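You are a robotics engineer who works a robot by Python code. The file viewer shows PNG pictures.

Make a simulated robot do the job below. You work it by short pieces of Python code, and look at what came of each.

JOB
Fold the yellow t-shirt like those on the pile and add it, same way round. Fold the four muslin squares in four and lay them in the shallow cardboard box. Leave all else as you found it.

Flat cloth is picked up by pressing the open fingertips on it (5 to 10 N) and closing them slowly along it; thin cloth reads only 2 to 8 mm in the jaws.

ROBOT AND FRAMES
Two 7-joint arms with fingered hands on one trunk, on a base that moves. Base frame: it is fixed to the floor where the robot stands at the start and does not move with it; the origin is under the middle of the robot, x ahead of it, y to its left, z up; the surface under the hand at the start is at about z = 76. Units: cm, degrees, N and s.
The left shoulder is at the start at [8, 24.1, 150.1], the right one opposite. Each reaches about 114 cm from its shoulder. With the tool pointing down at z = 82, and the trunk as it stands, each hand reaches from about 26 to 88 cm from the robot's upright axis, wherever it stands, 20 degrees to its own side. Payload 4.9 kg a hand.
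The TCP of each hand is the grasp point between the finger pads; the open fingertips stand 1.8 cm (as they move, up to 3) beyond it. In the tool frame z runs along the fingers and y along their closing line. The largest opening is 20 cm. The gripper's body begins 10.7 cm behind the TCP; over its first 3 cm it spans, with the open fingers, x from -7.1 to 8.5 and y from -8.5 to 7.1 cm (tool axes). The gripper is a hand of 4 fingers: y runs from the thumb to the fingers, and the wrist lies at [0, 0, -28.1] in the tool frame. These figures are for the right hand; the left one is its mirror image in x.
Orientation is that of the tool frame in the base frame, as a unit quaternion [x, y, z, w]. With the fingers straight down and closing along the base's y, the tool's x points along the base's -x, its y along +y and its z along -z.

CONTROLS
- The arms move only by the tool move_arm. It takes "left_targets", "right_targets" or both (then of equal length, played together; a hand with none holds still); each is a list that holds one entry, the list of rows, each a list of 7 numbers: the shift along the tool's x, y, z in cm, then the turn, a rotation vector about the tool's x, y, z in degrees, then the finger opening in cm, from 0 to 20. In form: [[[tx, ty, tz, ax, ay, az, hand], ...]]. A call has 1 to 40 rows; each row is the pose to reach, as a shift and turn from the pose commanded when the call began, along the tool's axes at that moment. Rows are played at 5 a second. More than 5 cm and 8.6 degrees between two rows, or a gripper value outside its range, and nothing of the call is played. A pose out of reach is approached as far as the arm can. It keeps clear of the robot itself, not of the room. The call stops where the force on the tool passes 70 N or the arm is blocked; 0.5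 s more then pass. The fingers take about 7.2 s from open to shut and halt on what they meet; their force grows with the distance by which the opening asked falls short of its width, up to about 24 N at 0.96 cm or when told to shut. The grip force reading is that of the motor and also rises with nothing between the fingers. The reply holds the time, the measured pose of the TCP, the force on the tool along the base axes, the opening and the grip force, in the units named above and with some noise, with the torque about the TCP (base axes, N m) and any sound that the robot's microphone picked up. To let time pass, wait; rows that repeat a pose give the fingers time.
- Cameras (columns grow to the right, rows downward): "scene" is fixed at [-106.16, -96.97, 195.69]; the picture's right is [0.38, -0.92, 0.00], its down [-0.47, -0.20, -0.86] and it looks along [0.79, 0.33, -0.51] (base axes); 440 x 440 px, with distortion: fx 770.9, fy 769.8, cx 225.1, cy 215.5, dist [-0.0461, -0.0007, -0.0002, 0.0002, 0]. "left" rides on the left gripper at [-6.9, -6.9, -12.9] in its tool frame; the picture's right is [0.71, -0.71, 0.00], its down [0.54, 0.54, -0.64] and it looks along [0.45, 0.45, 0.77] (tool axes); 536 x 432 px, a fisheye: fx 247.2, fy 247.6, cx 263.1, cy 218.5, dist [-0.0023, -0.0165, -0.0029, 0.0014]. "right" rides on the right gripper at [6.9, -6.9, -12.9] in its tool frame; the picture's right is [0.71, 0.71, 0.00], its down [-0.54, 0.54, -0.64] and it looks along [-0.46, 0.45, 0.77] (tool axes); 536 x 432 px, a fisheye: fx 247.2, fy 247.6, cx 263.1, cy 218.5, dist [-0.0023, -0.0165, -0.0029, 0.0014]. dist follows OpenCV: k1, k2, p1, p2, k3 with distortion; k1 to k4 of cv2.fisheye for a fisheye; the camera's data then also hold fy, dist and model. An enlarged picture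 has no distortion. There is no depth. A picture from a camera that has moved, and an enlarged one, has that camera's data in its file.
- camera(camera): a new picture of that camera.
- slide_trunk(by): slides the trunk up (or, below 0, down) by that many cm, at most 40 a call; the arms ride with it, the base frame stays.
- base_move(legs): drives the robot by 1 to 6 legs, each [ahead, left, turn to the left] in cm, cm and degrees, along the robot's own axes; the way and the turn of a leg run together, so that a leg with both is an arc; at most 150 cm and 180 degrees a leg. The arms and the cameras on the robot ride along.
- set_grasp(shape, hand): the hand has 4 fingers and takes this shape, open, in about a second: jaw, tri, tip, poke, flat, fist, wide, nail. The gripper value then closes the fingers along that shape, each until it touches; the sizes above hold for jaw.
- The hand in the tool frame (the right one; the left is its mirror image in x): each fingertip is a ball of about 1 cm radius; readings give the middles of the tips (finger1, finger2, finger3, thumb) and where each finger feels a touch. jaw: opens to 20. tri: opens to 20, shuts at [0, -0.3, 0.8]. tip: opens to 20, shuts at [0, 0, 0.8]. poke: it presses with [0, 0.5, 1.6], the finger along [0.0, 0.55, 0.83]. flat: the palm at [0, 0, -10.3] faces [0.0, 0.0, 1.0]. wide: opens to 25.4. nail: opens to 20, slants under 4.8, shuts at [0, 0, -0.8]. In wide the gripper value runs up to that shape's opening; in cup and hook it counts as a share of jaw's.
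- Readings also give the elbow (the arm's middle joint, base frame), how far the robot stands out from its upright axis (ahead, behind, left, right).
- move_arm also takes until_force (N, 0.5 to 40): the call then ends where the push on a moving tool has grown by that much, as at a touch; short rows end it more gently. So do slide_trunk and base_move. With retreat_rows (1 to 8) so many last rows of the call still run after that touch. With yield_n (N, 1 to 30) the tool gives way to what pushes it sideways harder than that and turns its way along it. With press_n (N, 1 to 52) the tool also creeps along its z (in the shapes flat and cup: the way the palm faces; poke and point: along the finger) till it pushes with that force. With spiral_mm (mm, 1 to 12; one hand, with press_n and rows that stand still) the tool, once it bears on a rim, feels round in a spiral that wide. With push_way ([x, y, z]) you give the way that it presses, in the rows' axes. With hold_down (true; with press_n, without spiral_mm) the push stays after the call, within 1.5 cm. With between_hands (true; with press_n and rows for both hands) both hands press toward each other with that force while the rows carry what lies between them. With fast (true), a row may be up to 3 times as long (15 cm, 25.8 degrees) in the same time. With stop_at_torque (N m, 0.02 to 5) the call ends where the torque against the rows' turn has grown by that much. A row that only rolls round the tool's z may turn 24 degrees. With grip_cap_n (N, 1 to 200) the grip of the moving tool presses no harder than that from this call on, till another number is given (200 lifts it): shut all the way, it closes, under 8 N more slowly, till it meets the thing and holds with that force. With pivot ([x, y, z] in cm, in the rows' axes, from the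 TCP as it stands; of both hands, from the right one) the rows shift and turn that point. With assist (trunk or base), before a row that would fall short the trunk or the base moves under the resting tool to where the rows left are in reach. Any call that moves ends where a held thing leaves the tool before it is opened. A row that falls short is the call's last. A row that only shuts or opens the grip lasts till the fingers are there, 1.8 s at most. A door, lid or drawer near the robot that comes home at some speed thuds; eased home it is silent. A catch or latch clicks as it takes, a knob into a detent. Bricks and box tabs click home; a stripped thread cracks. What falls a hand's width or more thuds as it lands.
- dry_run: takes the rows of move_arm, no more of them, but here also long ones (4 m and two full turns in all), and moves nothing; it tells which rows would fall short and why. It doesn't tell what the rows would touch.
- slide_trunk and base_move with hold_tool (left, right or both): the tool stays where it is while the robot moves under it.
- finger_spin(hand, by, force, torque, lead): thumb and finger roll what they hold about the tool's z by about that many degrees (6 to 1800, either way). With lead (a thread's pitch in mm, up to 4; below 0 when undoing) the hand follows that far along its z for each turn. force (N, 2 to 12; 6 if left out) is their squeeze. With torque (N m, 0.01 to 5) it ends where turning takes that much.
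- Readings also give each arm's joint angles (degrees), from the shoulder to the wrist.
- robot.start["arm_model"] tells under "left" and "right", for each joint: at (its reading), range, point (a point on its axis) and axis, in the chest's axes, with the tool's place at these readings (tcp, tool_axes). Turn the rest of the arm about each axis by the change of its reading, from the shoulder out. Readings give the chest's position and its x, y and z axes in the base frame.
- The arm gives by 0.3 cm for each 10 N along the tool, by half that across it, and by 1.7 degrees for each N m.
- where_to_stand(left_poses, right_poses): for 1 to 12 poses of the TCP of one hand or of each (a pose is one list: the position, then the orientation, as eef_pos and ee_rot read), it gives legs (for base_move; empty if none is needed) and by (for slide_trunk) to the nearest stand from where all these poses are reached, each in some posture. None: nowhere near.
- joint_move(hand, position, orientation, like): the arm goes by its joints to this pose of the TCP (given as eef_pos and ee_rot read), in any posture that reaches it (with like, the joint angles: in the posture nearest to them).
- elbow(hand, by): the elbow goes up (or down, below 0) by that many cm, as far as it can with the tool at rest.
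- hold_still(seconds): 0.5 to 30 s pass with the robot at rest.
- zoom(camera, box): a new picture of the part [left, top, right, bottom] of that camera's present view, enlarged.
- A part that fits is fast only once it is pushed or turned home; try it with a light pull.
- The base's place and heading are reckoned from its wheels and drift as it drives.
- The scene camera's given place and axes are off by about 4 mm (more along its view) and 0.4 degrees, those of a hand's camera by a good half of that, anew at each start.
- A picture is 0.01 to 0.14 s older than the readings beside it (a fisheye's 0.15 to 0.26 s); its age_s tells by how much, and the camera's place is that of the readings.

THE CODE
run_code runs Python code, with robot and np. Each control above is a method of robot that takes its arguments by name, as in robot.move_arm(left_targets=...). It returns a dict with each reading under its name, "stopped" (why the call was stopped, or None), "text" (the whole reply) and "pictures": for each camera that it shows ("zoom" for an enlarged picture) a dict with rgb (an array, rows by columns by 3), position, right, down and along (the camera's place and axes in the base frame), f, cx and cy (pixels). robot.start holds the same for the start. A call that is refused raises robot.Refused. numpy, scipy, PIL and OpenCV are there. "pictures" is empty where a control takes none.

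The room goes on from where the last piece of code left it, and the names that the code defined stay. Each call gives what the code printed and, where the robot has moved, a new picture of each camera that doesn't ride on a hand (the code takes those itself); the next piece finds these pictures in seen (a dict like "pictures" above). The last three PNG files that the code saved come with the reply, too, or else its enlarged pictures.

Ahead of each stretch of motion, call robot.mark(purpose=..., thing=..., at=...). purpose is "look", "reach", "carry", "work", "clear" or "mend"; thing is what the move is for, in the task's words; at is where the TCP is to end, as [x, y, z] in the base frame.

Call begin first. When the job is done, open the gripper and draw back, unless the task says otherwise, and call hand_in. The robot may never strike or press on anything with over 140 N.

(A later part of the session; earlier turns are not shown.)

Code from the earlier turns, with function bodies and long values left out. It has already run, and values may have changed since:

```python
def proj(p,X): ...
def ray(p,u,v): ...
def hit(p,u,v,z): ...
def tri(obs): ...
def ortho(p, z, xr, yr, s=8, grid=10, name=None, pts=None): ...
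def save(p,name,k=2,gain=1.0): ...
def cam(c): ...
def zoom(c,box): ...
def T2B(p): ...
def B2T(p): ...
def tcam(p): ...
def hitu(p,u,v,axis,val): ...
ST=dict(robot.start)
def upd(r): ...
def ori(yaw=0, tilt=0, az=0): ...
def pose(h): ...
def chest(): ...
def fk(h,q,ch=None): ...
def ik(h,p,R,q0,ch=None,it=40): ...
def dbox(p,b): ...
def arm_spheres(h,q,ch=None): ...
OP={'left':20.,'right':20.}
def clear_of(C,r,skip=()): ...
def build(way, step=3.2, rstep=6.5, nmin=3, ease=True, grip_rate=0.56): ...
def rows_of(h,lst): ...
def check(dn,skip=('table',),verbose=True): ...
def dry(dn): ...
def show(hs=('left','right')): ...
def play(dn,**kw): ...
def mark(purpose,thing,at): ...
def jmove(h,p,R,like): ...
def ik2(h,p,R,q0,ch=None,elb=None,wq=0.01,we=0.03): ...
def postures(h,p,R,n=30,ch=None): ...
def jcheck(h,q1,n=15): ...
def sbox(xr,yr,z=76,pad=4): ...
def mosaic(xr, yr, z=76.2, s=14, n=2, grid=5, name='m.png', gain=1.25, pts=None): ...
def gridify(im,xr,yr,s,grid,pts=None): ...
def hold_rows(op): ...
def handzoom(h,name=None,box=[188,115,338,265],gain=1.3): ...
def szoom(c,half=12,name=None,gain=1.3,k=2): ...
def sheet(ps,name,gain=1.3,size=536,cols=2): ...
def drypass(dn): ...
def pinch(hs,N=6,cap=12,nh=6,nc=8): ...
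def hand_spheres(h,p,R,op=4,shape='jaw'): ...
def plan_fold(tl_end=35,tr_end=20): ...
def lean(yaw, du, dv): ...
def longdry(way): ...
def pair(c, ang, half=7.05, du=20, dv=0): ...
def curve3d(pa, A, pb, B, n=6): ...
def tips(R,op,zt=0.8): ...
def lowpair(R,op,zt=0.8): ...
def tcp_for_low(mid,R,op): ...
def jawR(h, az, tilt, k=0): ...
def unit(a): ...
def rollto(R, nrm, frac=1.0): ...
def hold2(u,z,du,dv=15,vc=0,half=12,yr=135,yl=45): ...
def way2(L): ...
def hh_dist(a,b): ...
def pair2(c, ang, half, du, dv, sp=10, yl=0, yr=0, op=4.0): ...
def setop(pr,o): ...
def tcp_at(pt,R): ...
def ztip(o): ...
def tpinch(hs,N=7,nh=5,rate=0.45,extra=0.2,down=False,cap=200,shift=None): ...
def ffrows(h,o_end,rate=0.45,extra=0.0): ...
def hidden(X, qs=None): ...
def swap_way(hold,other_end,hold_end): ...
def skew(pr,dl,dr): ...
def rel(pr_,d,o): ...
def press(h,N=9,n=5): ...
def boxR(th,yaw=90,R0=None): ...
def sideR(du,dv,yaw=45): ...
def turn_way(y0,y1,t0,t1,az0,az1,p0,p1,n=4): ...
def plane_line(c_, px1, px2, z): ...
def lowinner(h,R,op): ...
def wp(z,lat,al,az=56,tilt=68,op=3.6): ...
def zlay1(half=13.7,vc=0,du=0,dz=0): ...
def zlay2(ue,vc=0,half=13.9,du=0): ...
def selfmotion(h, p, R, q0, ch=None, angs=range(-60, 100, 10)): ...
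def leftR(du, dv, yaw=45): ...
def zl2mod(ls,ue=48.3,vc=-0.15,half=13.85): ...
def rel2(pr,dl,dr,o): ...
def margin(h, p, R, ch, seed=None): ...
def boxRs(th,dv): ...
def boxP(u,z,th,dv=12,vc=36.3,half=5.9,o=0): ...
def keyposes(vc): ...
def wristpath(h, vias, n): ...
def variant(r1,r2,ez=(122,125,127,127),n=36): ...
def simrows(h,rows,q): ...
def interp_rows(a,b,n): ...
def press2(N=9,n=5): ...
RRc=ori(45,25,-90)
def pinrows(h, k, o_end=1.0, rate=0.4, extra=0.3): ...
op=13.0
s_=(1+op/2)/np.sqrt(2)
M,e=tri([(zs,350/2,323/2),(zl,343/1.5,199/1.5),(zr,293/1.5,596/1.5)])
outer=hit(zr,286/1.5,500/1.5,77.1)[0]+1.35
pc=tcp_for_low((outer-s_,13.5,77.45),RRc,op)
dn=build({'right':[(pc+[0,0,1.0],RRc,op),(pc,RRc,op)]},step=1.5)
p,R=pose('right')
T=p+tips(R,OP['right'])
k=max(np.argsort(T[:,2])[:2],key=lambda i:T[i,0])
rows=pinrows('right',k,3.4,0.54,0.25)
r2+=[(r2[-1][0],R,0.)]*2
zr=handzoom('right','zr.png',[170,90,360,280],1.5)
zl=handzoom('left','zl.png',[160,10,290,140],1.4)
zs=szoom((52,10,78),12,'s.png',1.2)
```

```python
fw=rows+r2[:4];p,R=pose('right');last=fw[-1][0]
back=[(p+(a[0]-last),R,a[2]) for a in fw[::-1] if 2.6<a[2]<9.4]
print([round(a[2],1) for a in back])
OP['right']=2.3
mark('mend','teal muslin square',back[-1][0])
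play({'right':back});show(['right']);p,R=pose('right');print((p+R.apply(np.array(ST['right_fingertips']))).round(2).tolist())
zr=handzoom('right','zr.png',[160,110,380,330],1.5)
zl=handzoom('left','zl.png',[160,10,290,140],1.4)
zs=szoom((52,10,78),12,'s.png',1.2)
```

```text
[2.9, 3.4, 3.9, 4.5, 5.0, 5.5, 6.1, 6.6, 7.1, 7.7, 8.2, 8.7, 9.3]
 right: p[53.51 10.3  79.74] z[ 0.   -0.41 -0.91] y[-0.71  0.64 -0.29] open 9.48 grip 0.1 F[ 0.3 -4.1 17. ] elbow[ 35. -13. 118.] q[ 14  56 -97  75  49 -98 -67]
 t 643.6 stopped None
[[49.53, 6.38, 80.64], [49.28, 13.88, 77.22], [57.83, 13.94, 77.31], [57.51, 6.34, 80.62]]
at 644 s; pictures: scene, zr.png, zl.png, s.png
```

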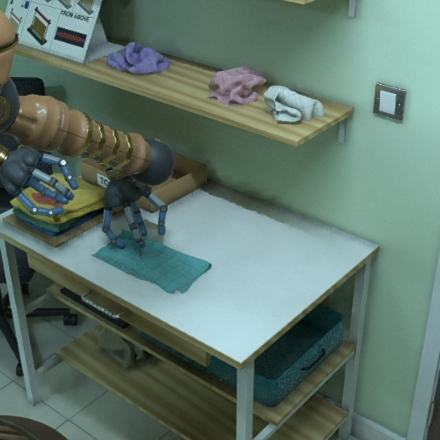

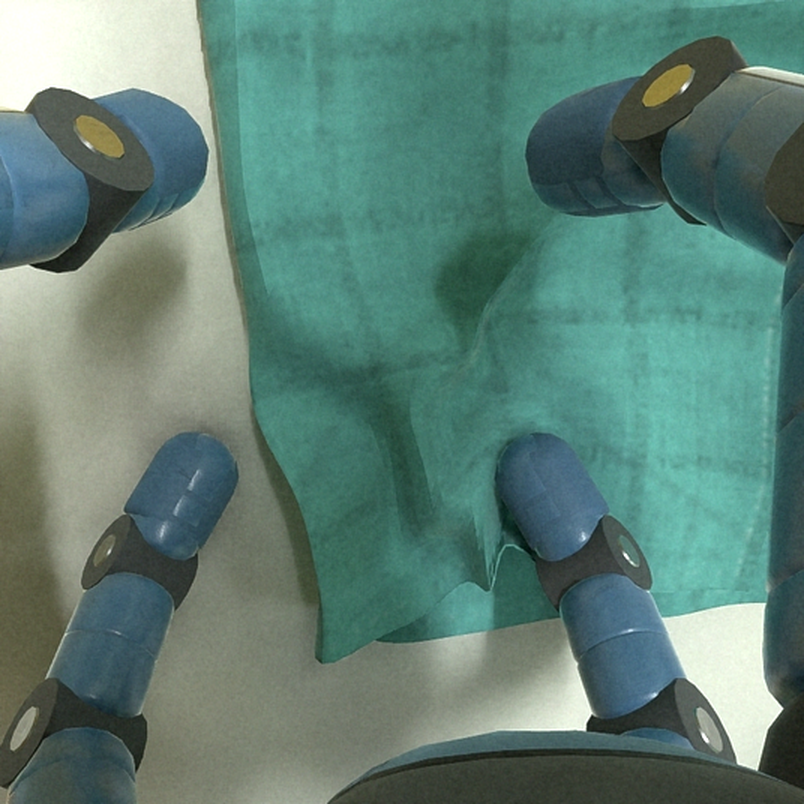

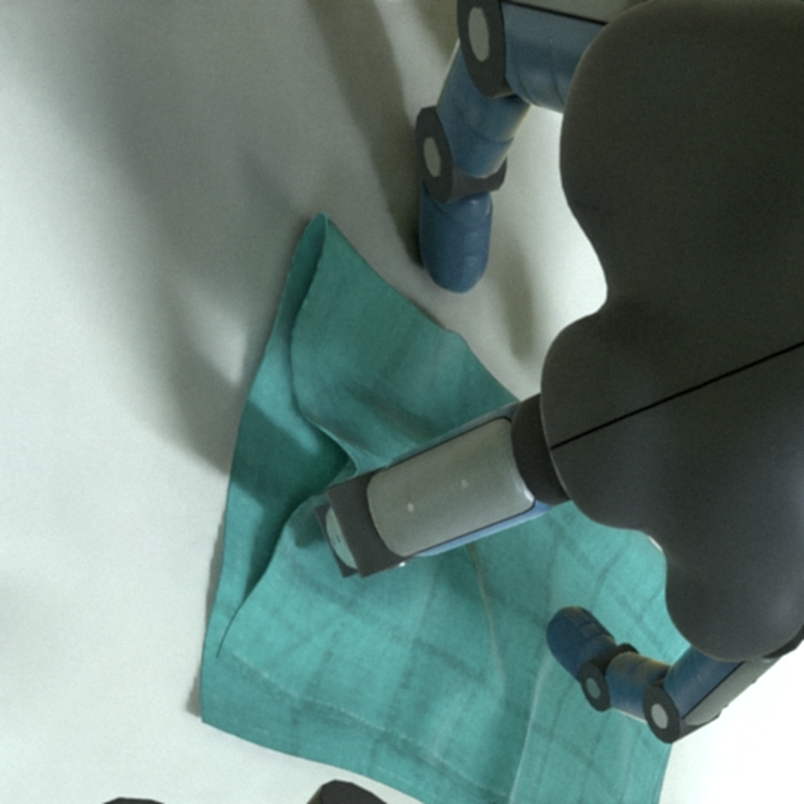

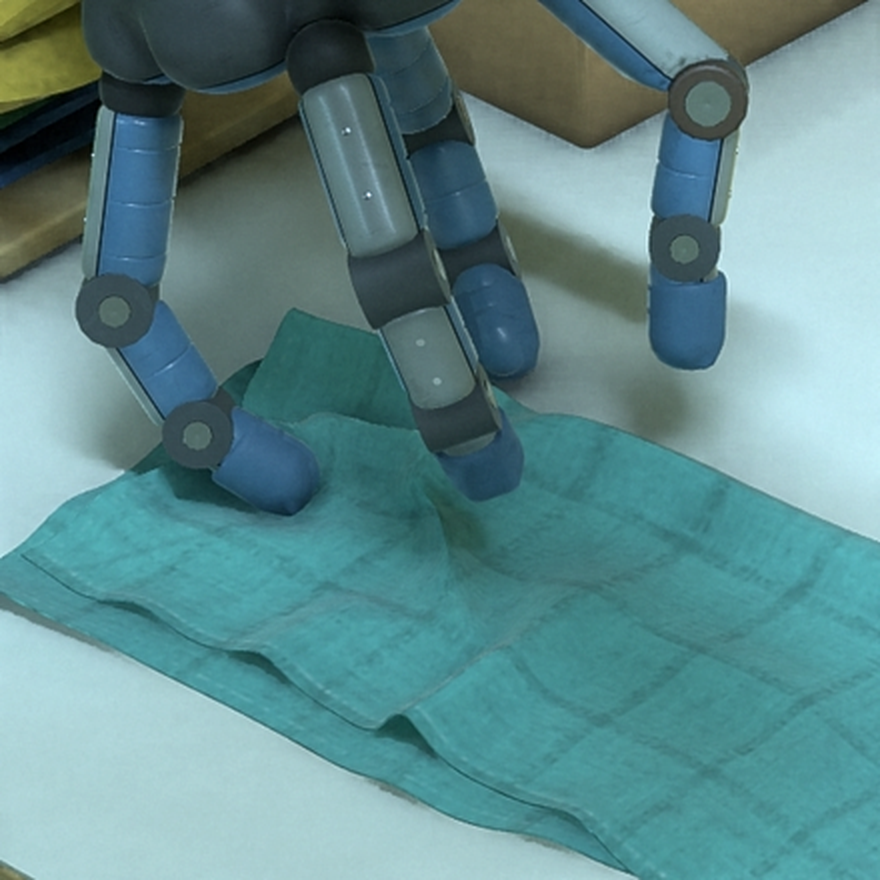

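```python
p,R=pose('right');OP['right']=9.4
rows=[(p+np.array(d),R,9.4) for d in [(-0.3,-0.1,0.2),(-0.9,-0.3,0.25),(-1.5,-0.5,0.25),(-2.0,-0.6,0.25),(-2.0,-0.6,1.2),(-1.5,-1.5,3.0)]]
mark('mend','teal muslin square',rows[-1][0]);play({'right':rows})
RLc=lean(135,25,0);pc=tcp_for_low((43.5,15.5,84),RLc,6.4)
way={'right':[((54,2,88),ori(55,15,-60),7.5),((54,-10,94),ori(80,20,30),5.5)],'left':[((39,20,93),lean(100,32,-25),6),(pc,RLc,6.4)]}
dn=build(way,step=3,rstep=7);check(dn)
if drypass(dn):
    mark('reach','teal muslin square',pc)
    play(dn);show()
    zl=handzoom('left','zl.png',[160,70,380,290],1.4)
    m_=mosaic((36,60),(0,24),z=76.4,s=32,n=2,name='m.png')
```

```text
check right hand (11.7, 'boxR', 0) arm (14.0, 'shelf', 1) ikerr 0 q [  67.   69. -106.  115.   56.  -66. -116.]
 check left hand (6.7, 'pile', 5) arm (19.7, 'chair', 10) ikerr 0 q [  28.   66. -118.  114.   31.  -81.  -34.]
 rows 11 hand-hand (6.6, 0)
 left: p[45.93 15.53 85.93] z[ 0.43 -0.   -0.91] y[-0.64 -0.71 -0.3 ] open 6.18 grip 0.0 F[-2.4  2.  -0.3] elbow[ 34.  56. 123.] q[  29   66 -118  115   30  -81  -34]
 right: p[ 53.97 -10.12  93.92] z[ 0.3   0.17 -0.94] y[-0.94  0.2  -0.26] open 5.49 grip 0.1 F[ 1.4 -0.8  1.5] elbow[ 18. -45. 126.] q[  67   69 -107  116   55  -67 -114]
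 t 648.7 stopped None
at 649 s; pictures: scene, zl.png, m.png
```

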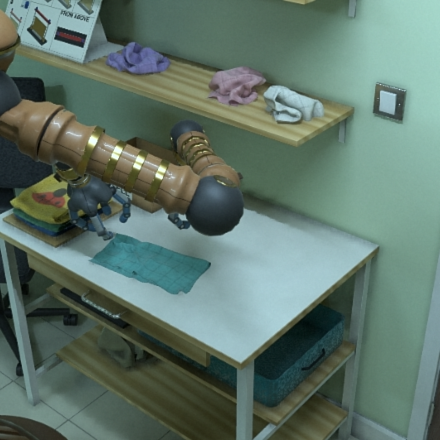

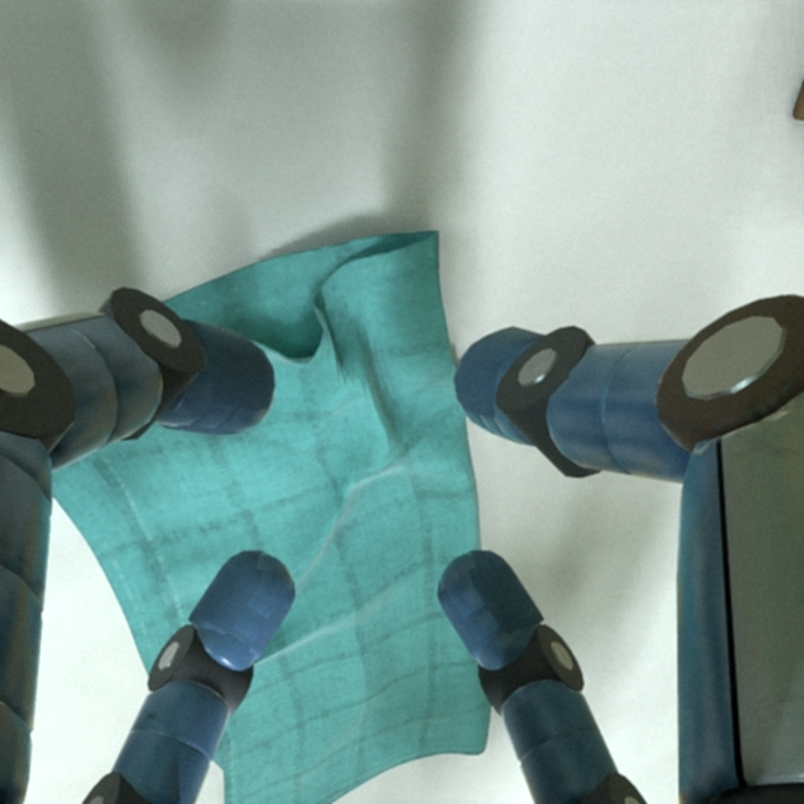

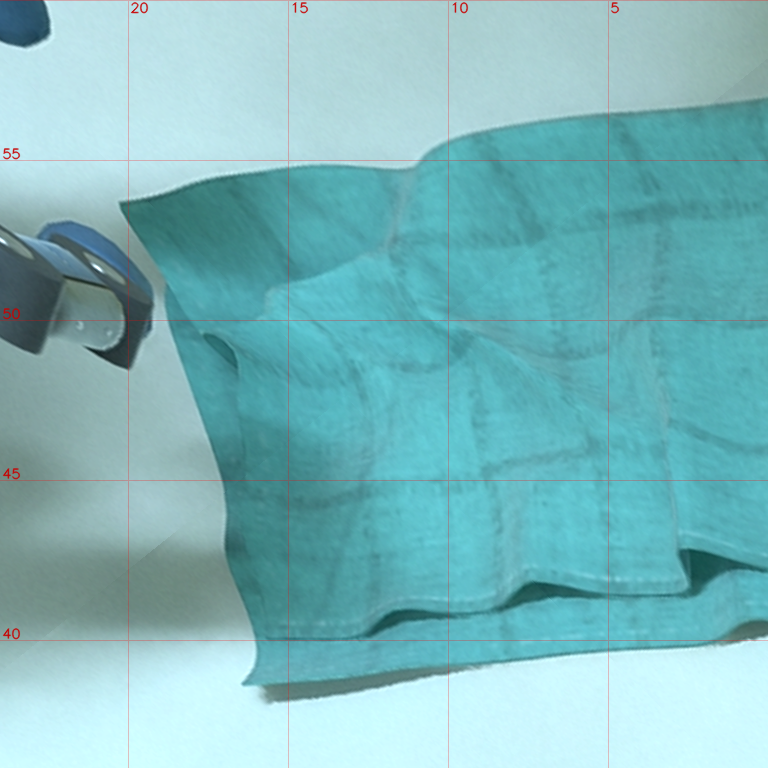

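```python
zs=szoom((47,14,77),10,'s.png',1.3)
zr=handzoom('right','zr.png',[100,60,300,260],1.4)
uv=proj(zs,[(53.65,20.25,76.4)])[0];print(uv*2,tri([(zs,*uv),(zl,437/1.5,231/1.5)]))
zl2=handzoom('left','zl.png',[130,100,330,300],1.4)
```

```text
[462.76114872 254.81325277] (array([52.24, 18.81, 77.53]), [0.14, 0.14])
at 649 s; pictures: s.png, zr.png, zl.png
```

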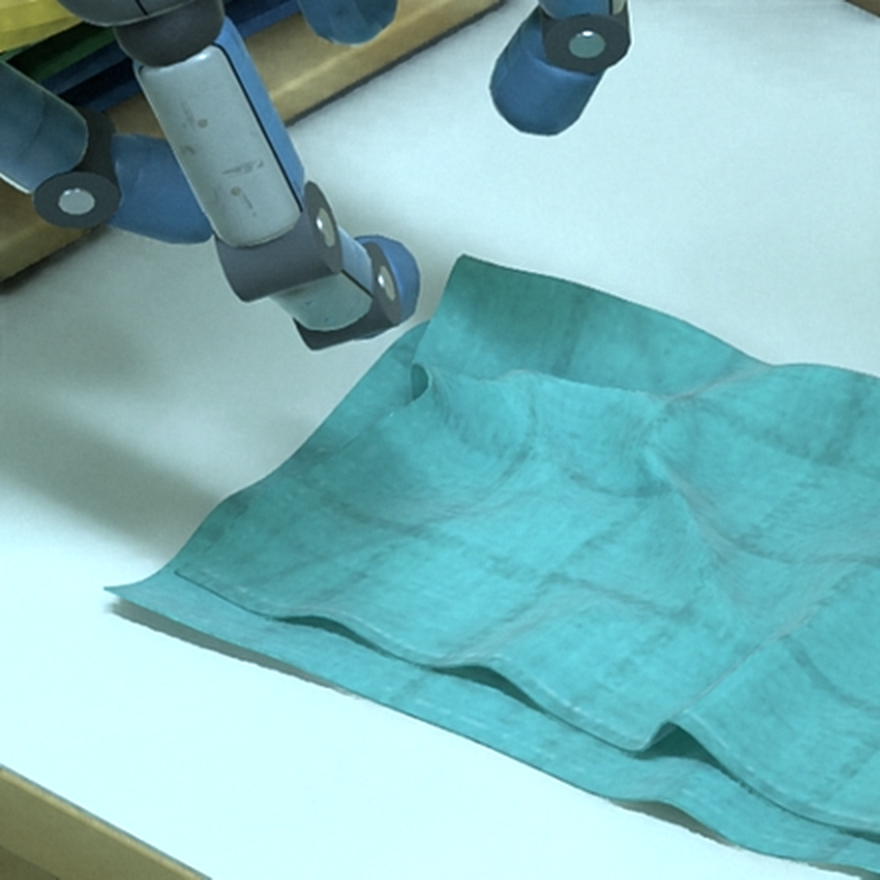

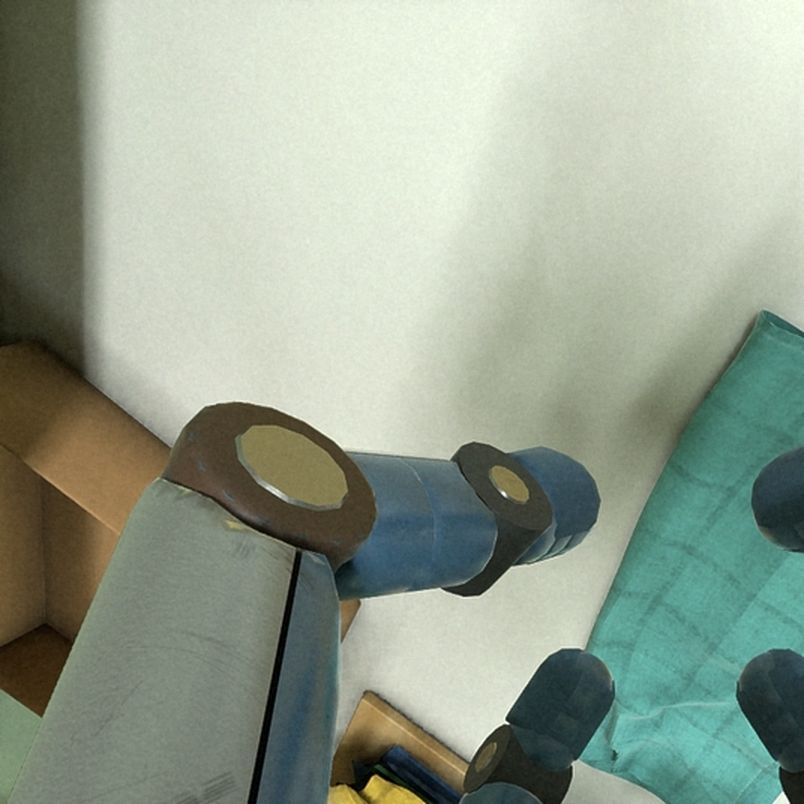

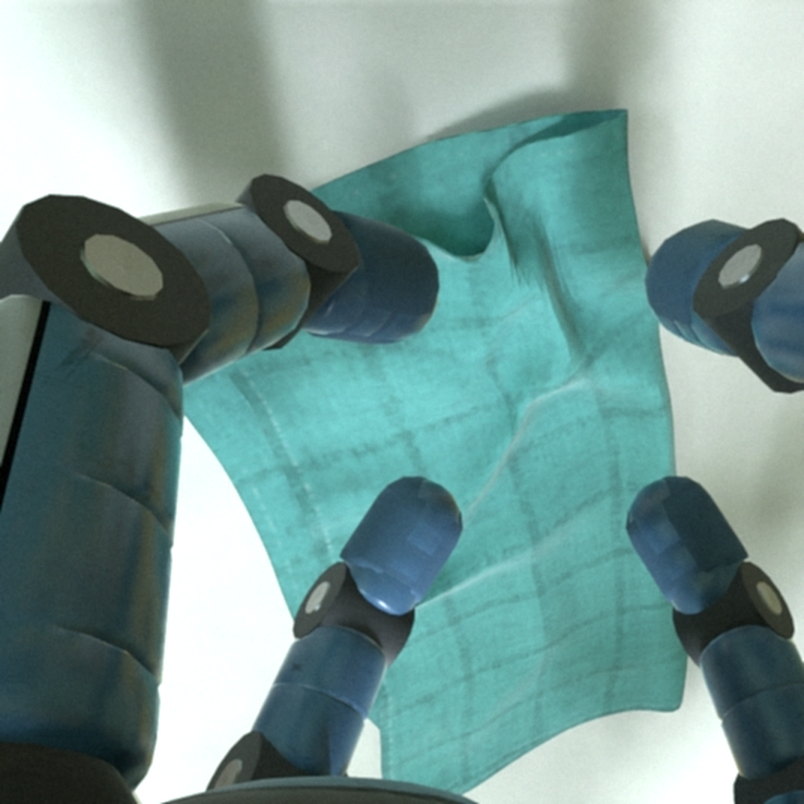

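```python
az=12;RLc=ori(135+az,24,az);op=7.4;s_=(1+op/2)/np.sqrt(2);n_=np.array([-np.sin(np.radians(az)),np.cos(np.radians(az)),0])
edge=np.array([41.7,16.7,77.45]);pc=tcp_for_low(edge+n_*(0.9-s_),RLc,op)
dn=build({'left':[(pc+[0,0,2.5],RLc,op),(pc,RLc,op)]},step=2.0);check(dn)
if drypass(dn):
    mark('reach','teal muslin square',pc)
    play(dn);press('left',9,4)
    zl=handzoom('left','zl.png',[130,70,380,320],1.4)
    zs=szoom((44,14,77),8,'s.png',1.3)
```

```text
check left hand (7.7, 'pile', 5) arm (19.0, 'chair', 2) ikerr 0 q [  25.   58. -118.  105.   27.  -84.  -26.]
 rows 6 hand-hand (15.5, 0)
 left: p[44.85 14.88 79.2 ] z[ 0.39  0.09 -0.91] y[-0.49 -0.83 -0.29] open 7.14 grip 0.1 F[-2.5  2.8  4.9] elbow[ 32.  52. 117.] q[  26   58 -118  106   27  -84  -26]
 t 651.7 stopped None
  tips [[41.56, 17.51, 77.12], [42.99, 11.15, 77.2], [48.78, 12.39, 79.69], [47.42, 18.69, 79.73]]
at 652 s; pictures: scene, zl.png, s.png
```

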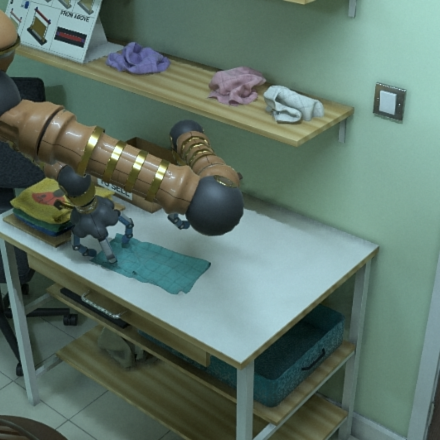

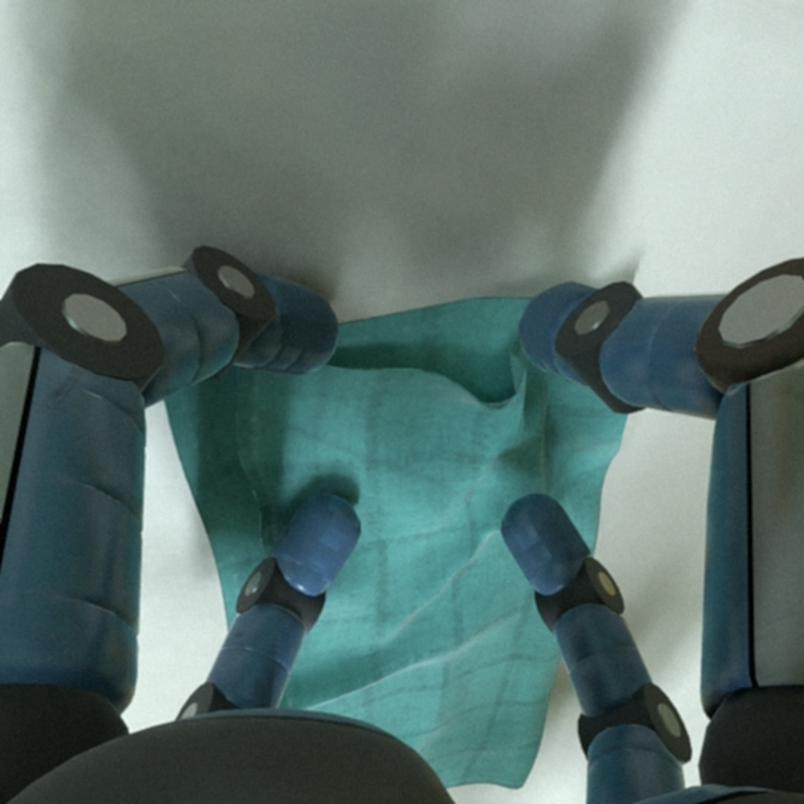

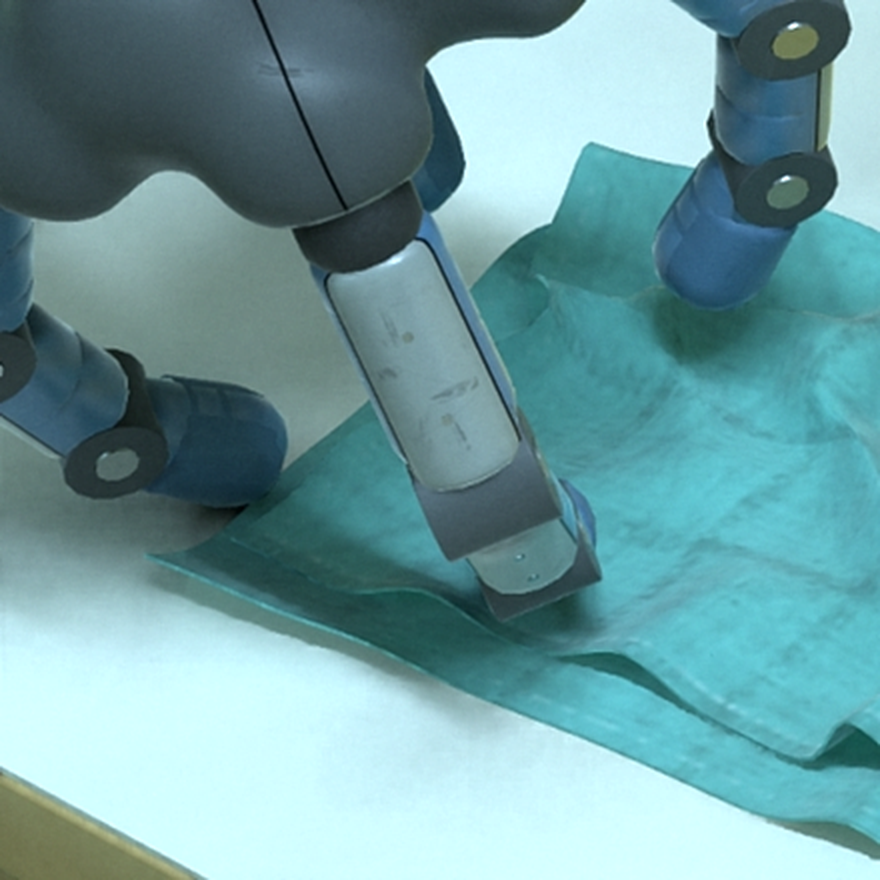

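```python
rows=ffrows('left',1.3,rate=0.45,extra=0.45);rows+=[(rows[-1][0],rows[-1][1],0.)]*2
mark('work','teal muslin square',rows[-1][0])
play({'left':rows});show(['left']);print(ST['left_fingertips'])
zl=handzoom('left','zl.png',[170,90,360,280],1.6)
zs=szoom((44,14,77),8,'s.png',1.3)
```

```text
left: p[42.89 14.49 77.75] z[ 0.39  0.09 -0.91] y[-0.49 -0.83 -0.29] open 2.58 grip 23.8 F[-1.1  1.3  1.1] elbow[ 32.  52. 116.] q[  25   56 -119  106   25  -84  -24]
 t 655.1 stopped None
[[-1.05, -0.11, 0.19], [0.15, 1.0, 0.1], [0.97, -0.23, 0.1], [0.06, -1.02, 0.17]]
at 655 s; pictures: scene, zl.png, s.png
```

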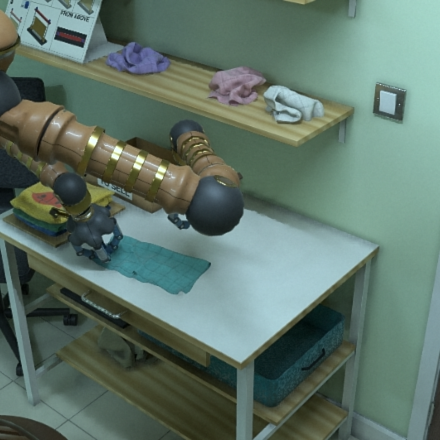

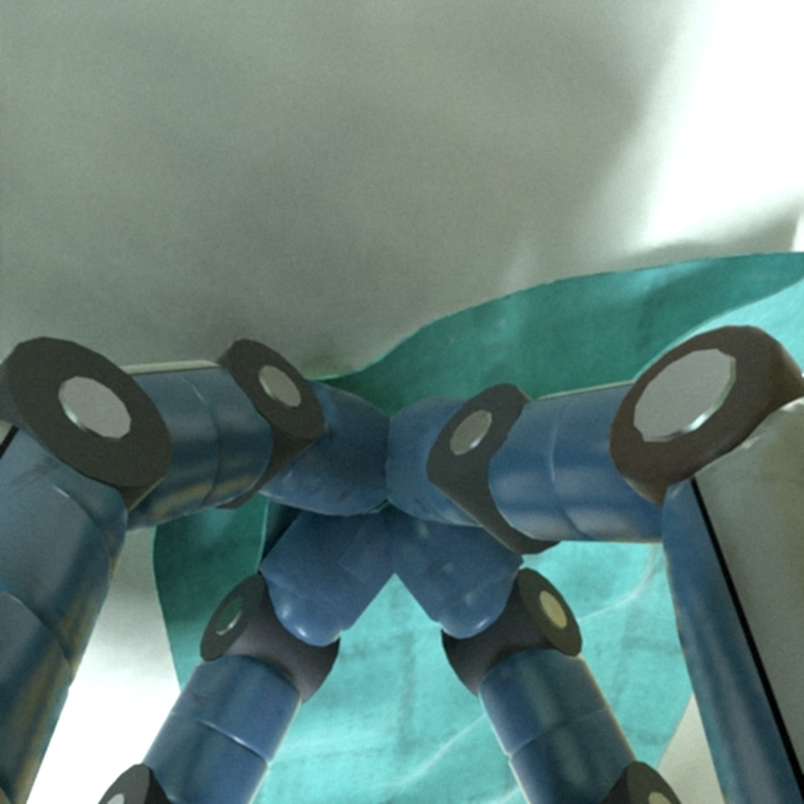

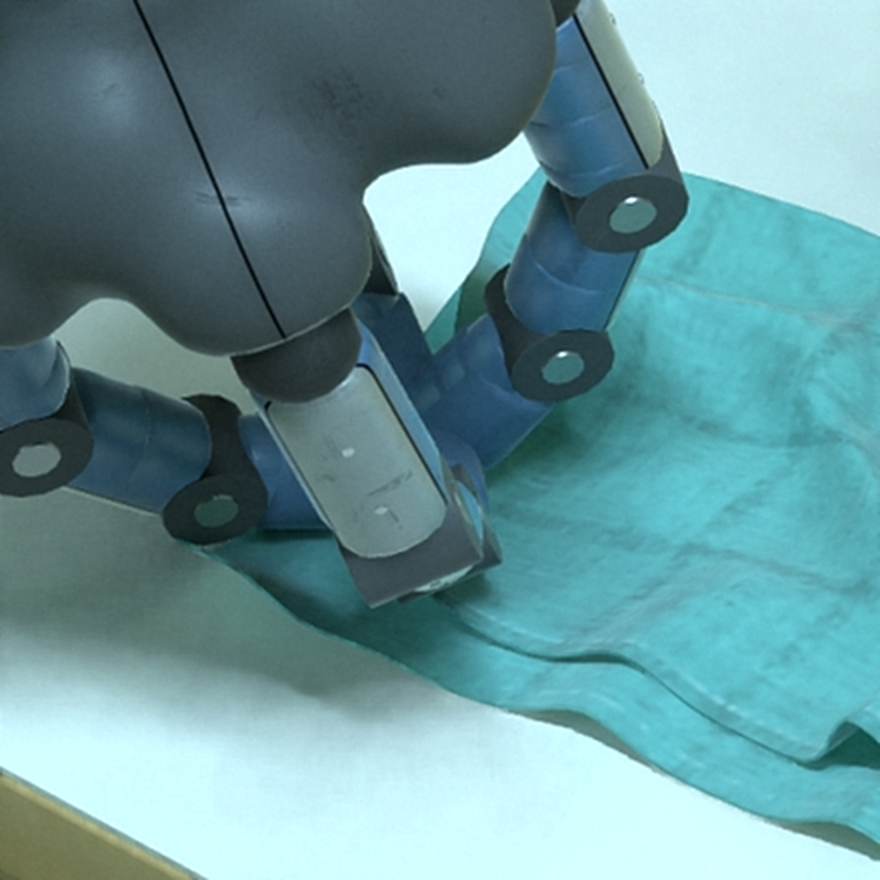

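```python
OP['left']=0;p,R=pose('left')
dn=build({'left':[(p+[0.3,-0.5,5],R,0)]},step=1.5)
mark('work','teal muslin square',p+[0.3,-0.5,5])
play(dn);show(['left'])
zl=handzoom('left','zl.png',[170,90,360,280],1.6)
zs=szoom((44,14,78),9,'s.png',1.3)
```

```text
left: p[43.21 13.97 82.8 ] z[ 0.39  0.09 -0.91] y[-0.48 -0.83 -0.29] open 2.49 grip 23.4 F[-2.3  1.4 -0.3] elbow[ 33.  52. 118.] q[  25   58 -116  111   28  -89  -25]
 t 656.6 stopped None
at 657 s; pictures: scene, zl.png, s.png
```

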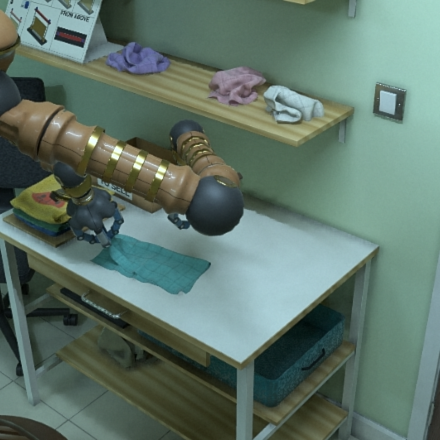

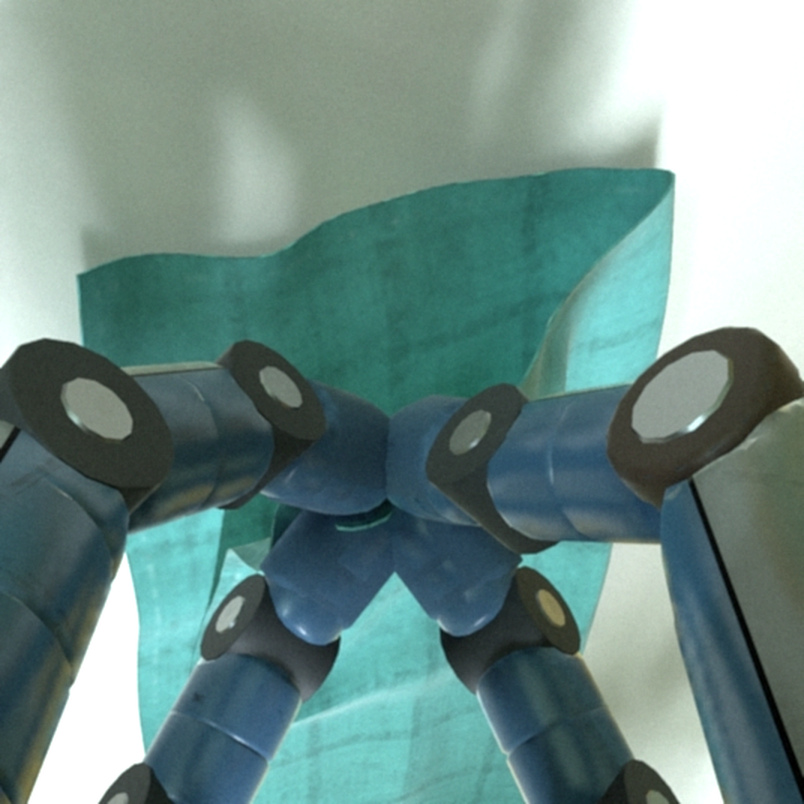

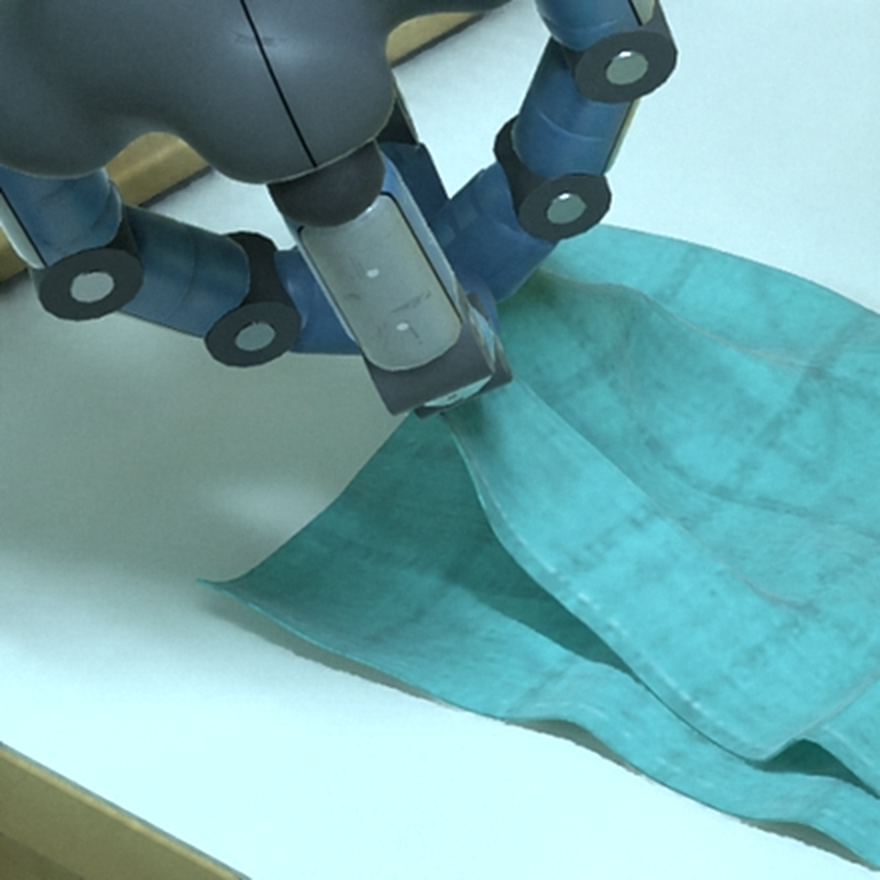

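```python
print('D',tri([(zs,198/2,580/2),(zl,78/1.5,273/1.5)]),'M',hit(zl,673/1.5,172/1.5,77.5).round(1))
print('short edge',[hit(zl,a/1.5,b/1.5,76.2).round(1) for a,b in [(155,254),(265,257),(340,215),(450,184)]])
print('hem',[hit(zs,a/2,b/2,76.3).round(1) for a,b in [(330,655),(470,710),(640,750),(750,810)]])
m_=mosaic((34,62),(-20,22),z=76.4,s=20,n=2,name='m.png')
```

```text
D (array([38.66, 15.87, 76.73]), [0.04, 0.04]) M [51.8 19.1 77.5]
short edge [array([40.3, 16.1, 76.2]), array([42.6, 16.2, 76.2]), array([44.2, 17.2, 76.2]), array([46.8, 18. , 76.2])]
hem [array([38.8, 12.3, 76.3]), array([39.3,  8.7, 76.3]), array([40.4,  5. , 76.3]), array([40.3,  1.9, 76.3])]
at 657 s; pictures: m.png
```

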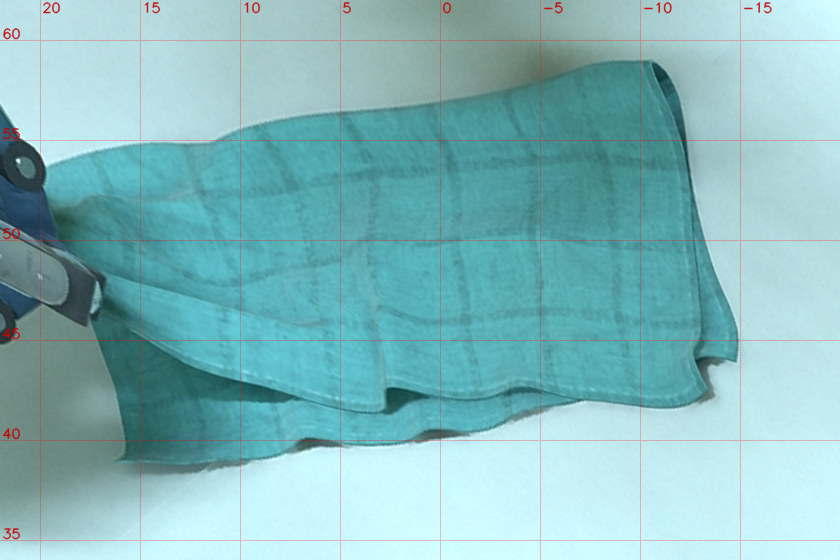

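```python
az=9;RLc=ori(135+az,22,az);op=6.8;mid=np.array([40.9,12.35,77.45])
way={'left':[(tcp_for_low(mid+[0,0.3,0.9],RLc,1.5),RLc,0)]}
dn=build(way,step=1.5);check(dn);mark('mend','teal muslin square',way['left'][0][0]);play(dn)
OP['left']=2.4
dn=build({'left':[(tcp_for_low(mid+[0,0,0.45],RLc,op),RLc,op),(tcp_for_low(mid,RLc,op),RLc,op)]},step=1.0);play(dn)
press('left',22,5)
zl=handzoom('left','zl.png',[130,70,380,320],1.6)
zs=szoom((43,13,77),8,'s.png',1.3)
```

```text
check left hand (9.6, 'pile', 4) arm (19.1, 'chair', 0) ikerr 0 q [  24.   57. -117.  107.   28.  -85.  -27.]
 rows 5 hand-hand (15.6, 0)
 left: p[43.38 12.67 78.74] z[ 0.36  0.06 -0.93] y[-0.54 -0.8  -0.26] open 6.78 grip 0.1 F[-4.6  1.6 22.9] elbow[ 32.  51. 117.] q[  24   56 -116  105   29  -83  -29]
 t 662.3 stopped None
  tips [[40.58, 15.35, 77.05], [41.55, 9.45, 77.22], [46.87, 10.16, 79.08], [46.07, 16.27, 79.13]]
at 662 s; pictures: scene, zl.png, s.png
```

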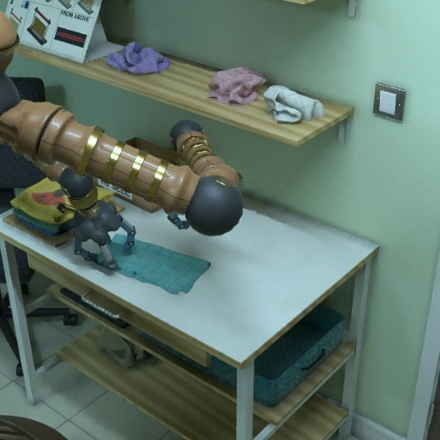

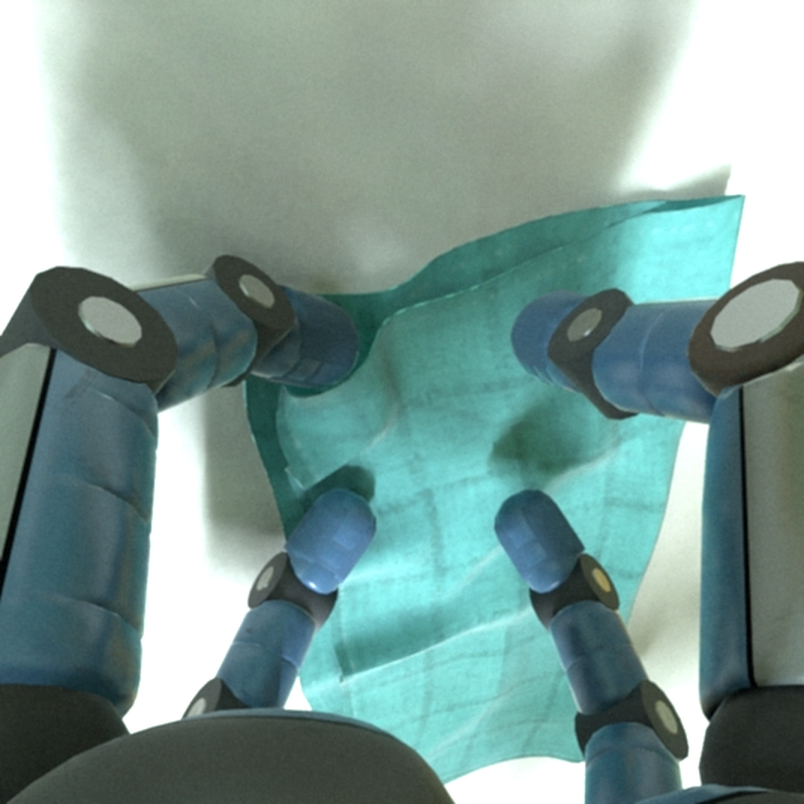

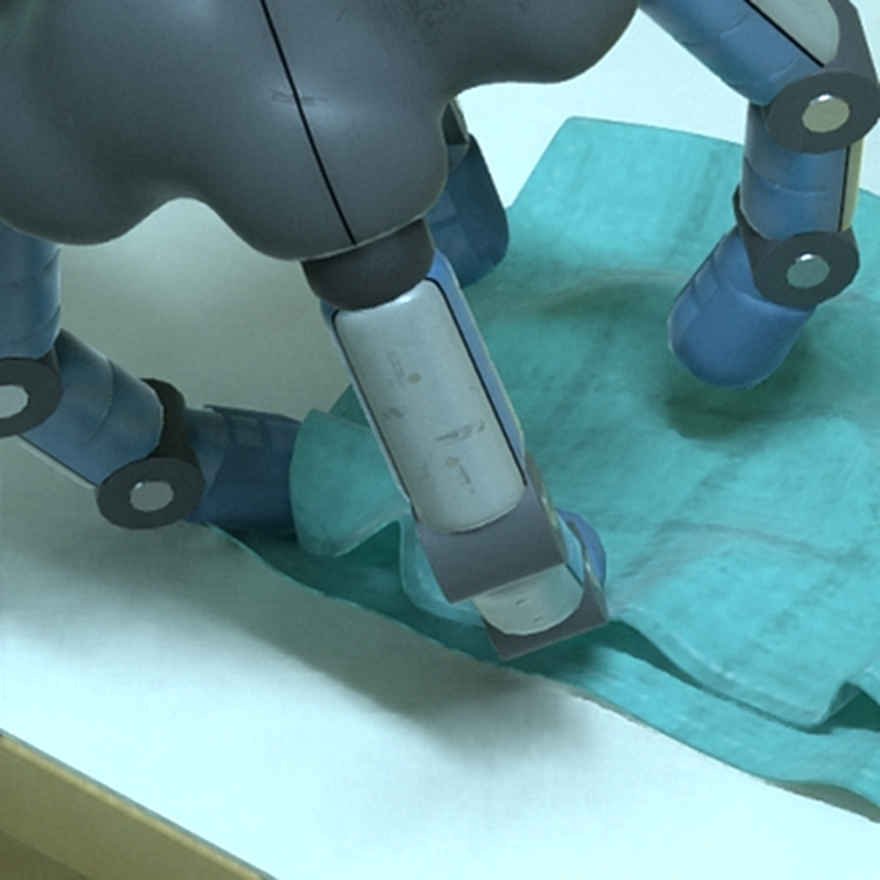

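```python
rows=ffrows('left',1.3,rate=0.45,extra=0.35);rows+=[(rows[-1][0],rows[-1][1],0.)]*2
mark('work','teal muslin square',rows[-1][0])
play({'left':rows});show(['left']);print(ST['left_fingertips'])
zl=handzoom('left','zl.png',[170,90,360,280],1.8)
zs=szoom((43,13,77),8,'s.png',1.3)
```

```text
left: p[41.81 12.48 77.31] z[ 0.37  0.06 -0.93] y[-0.54 -0.8  -0.27] open 3.24 grip 23.9 F[ 1.5  2.6 13.8] elbow[ 31.  51. 116.] q[  24   55 -118  105   26  -83  -27]
 t 665.4 stopped None
[[-1.15, -0.32, -0.04], [0.3, 0.94, 0.05], [1.11, -0.04, 0.1], [0.01, -1.8, 0.28]]
at 665 s; pictures: scene, zl.png, s.png
```

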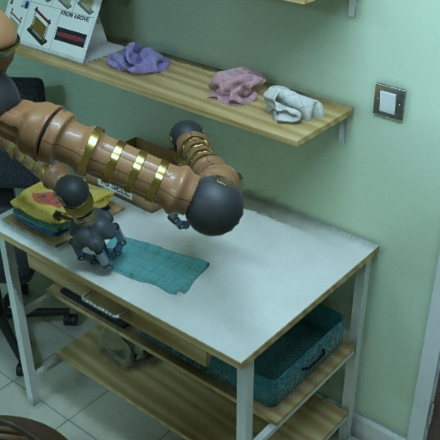

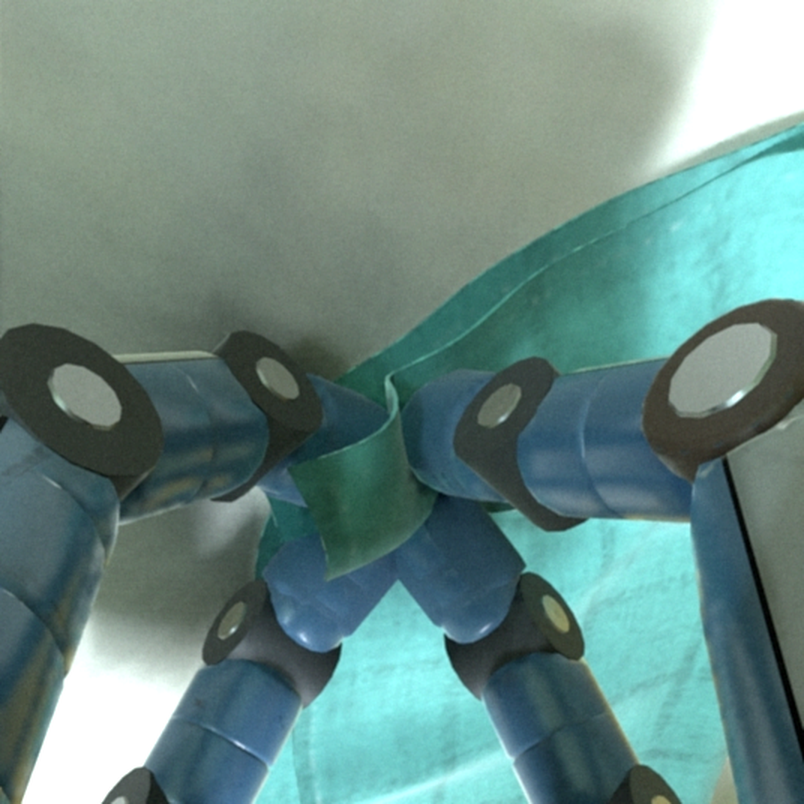

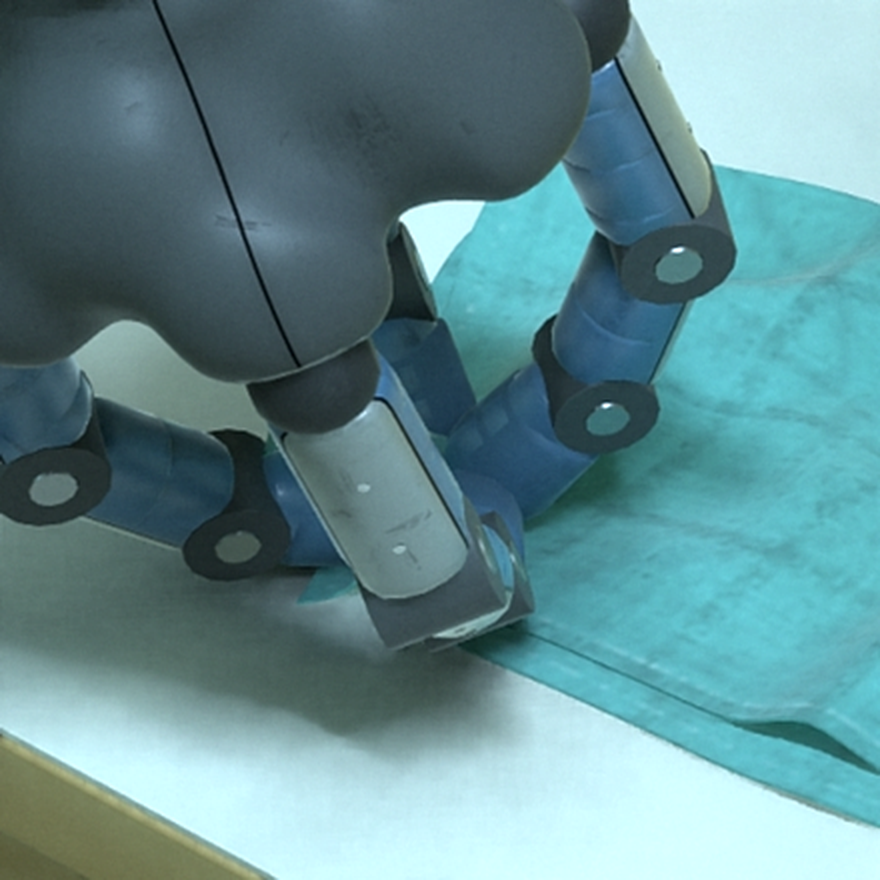

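```python
OP['left']=0;p,R=pose('left')
dn=build({'left':[(p+[0.5,-0.3,6.5],R,0)]},step=1.5)
mark('work','teal muslin square',p+[0.5,-0.3,6.5])
play(dn);show(['left']);print(ST['left_fingertips'])
zl=handzoom('left','zl.png',[170,90,360,280],1.6)
zs=szoom((44,12,79),10,'s.png',1.3)
```

```text
left: p[42.19 12.16 83.36] z[ 0.37  0.06 -0.93] y[-0.54 -0.8  -0.26] open 3.03 grip 23.8 F[-2.1  0.5 -0.5] elbow[ 33.  51. 118.] q[  24   58 -114  111   30  -89  -28]
 t 667.1 stopped None
[[-1.02, -0.27, 0.05], [0.26, 1.07, 0.08], [1.11, -0.04, 0.1], [-0.11, -1.86, 0.33]]
at 667 s; pictures: scene, zl.png, s.png
```

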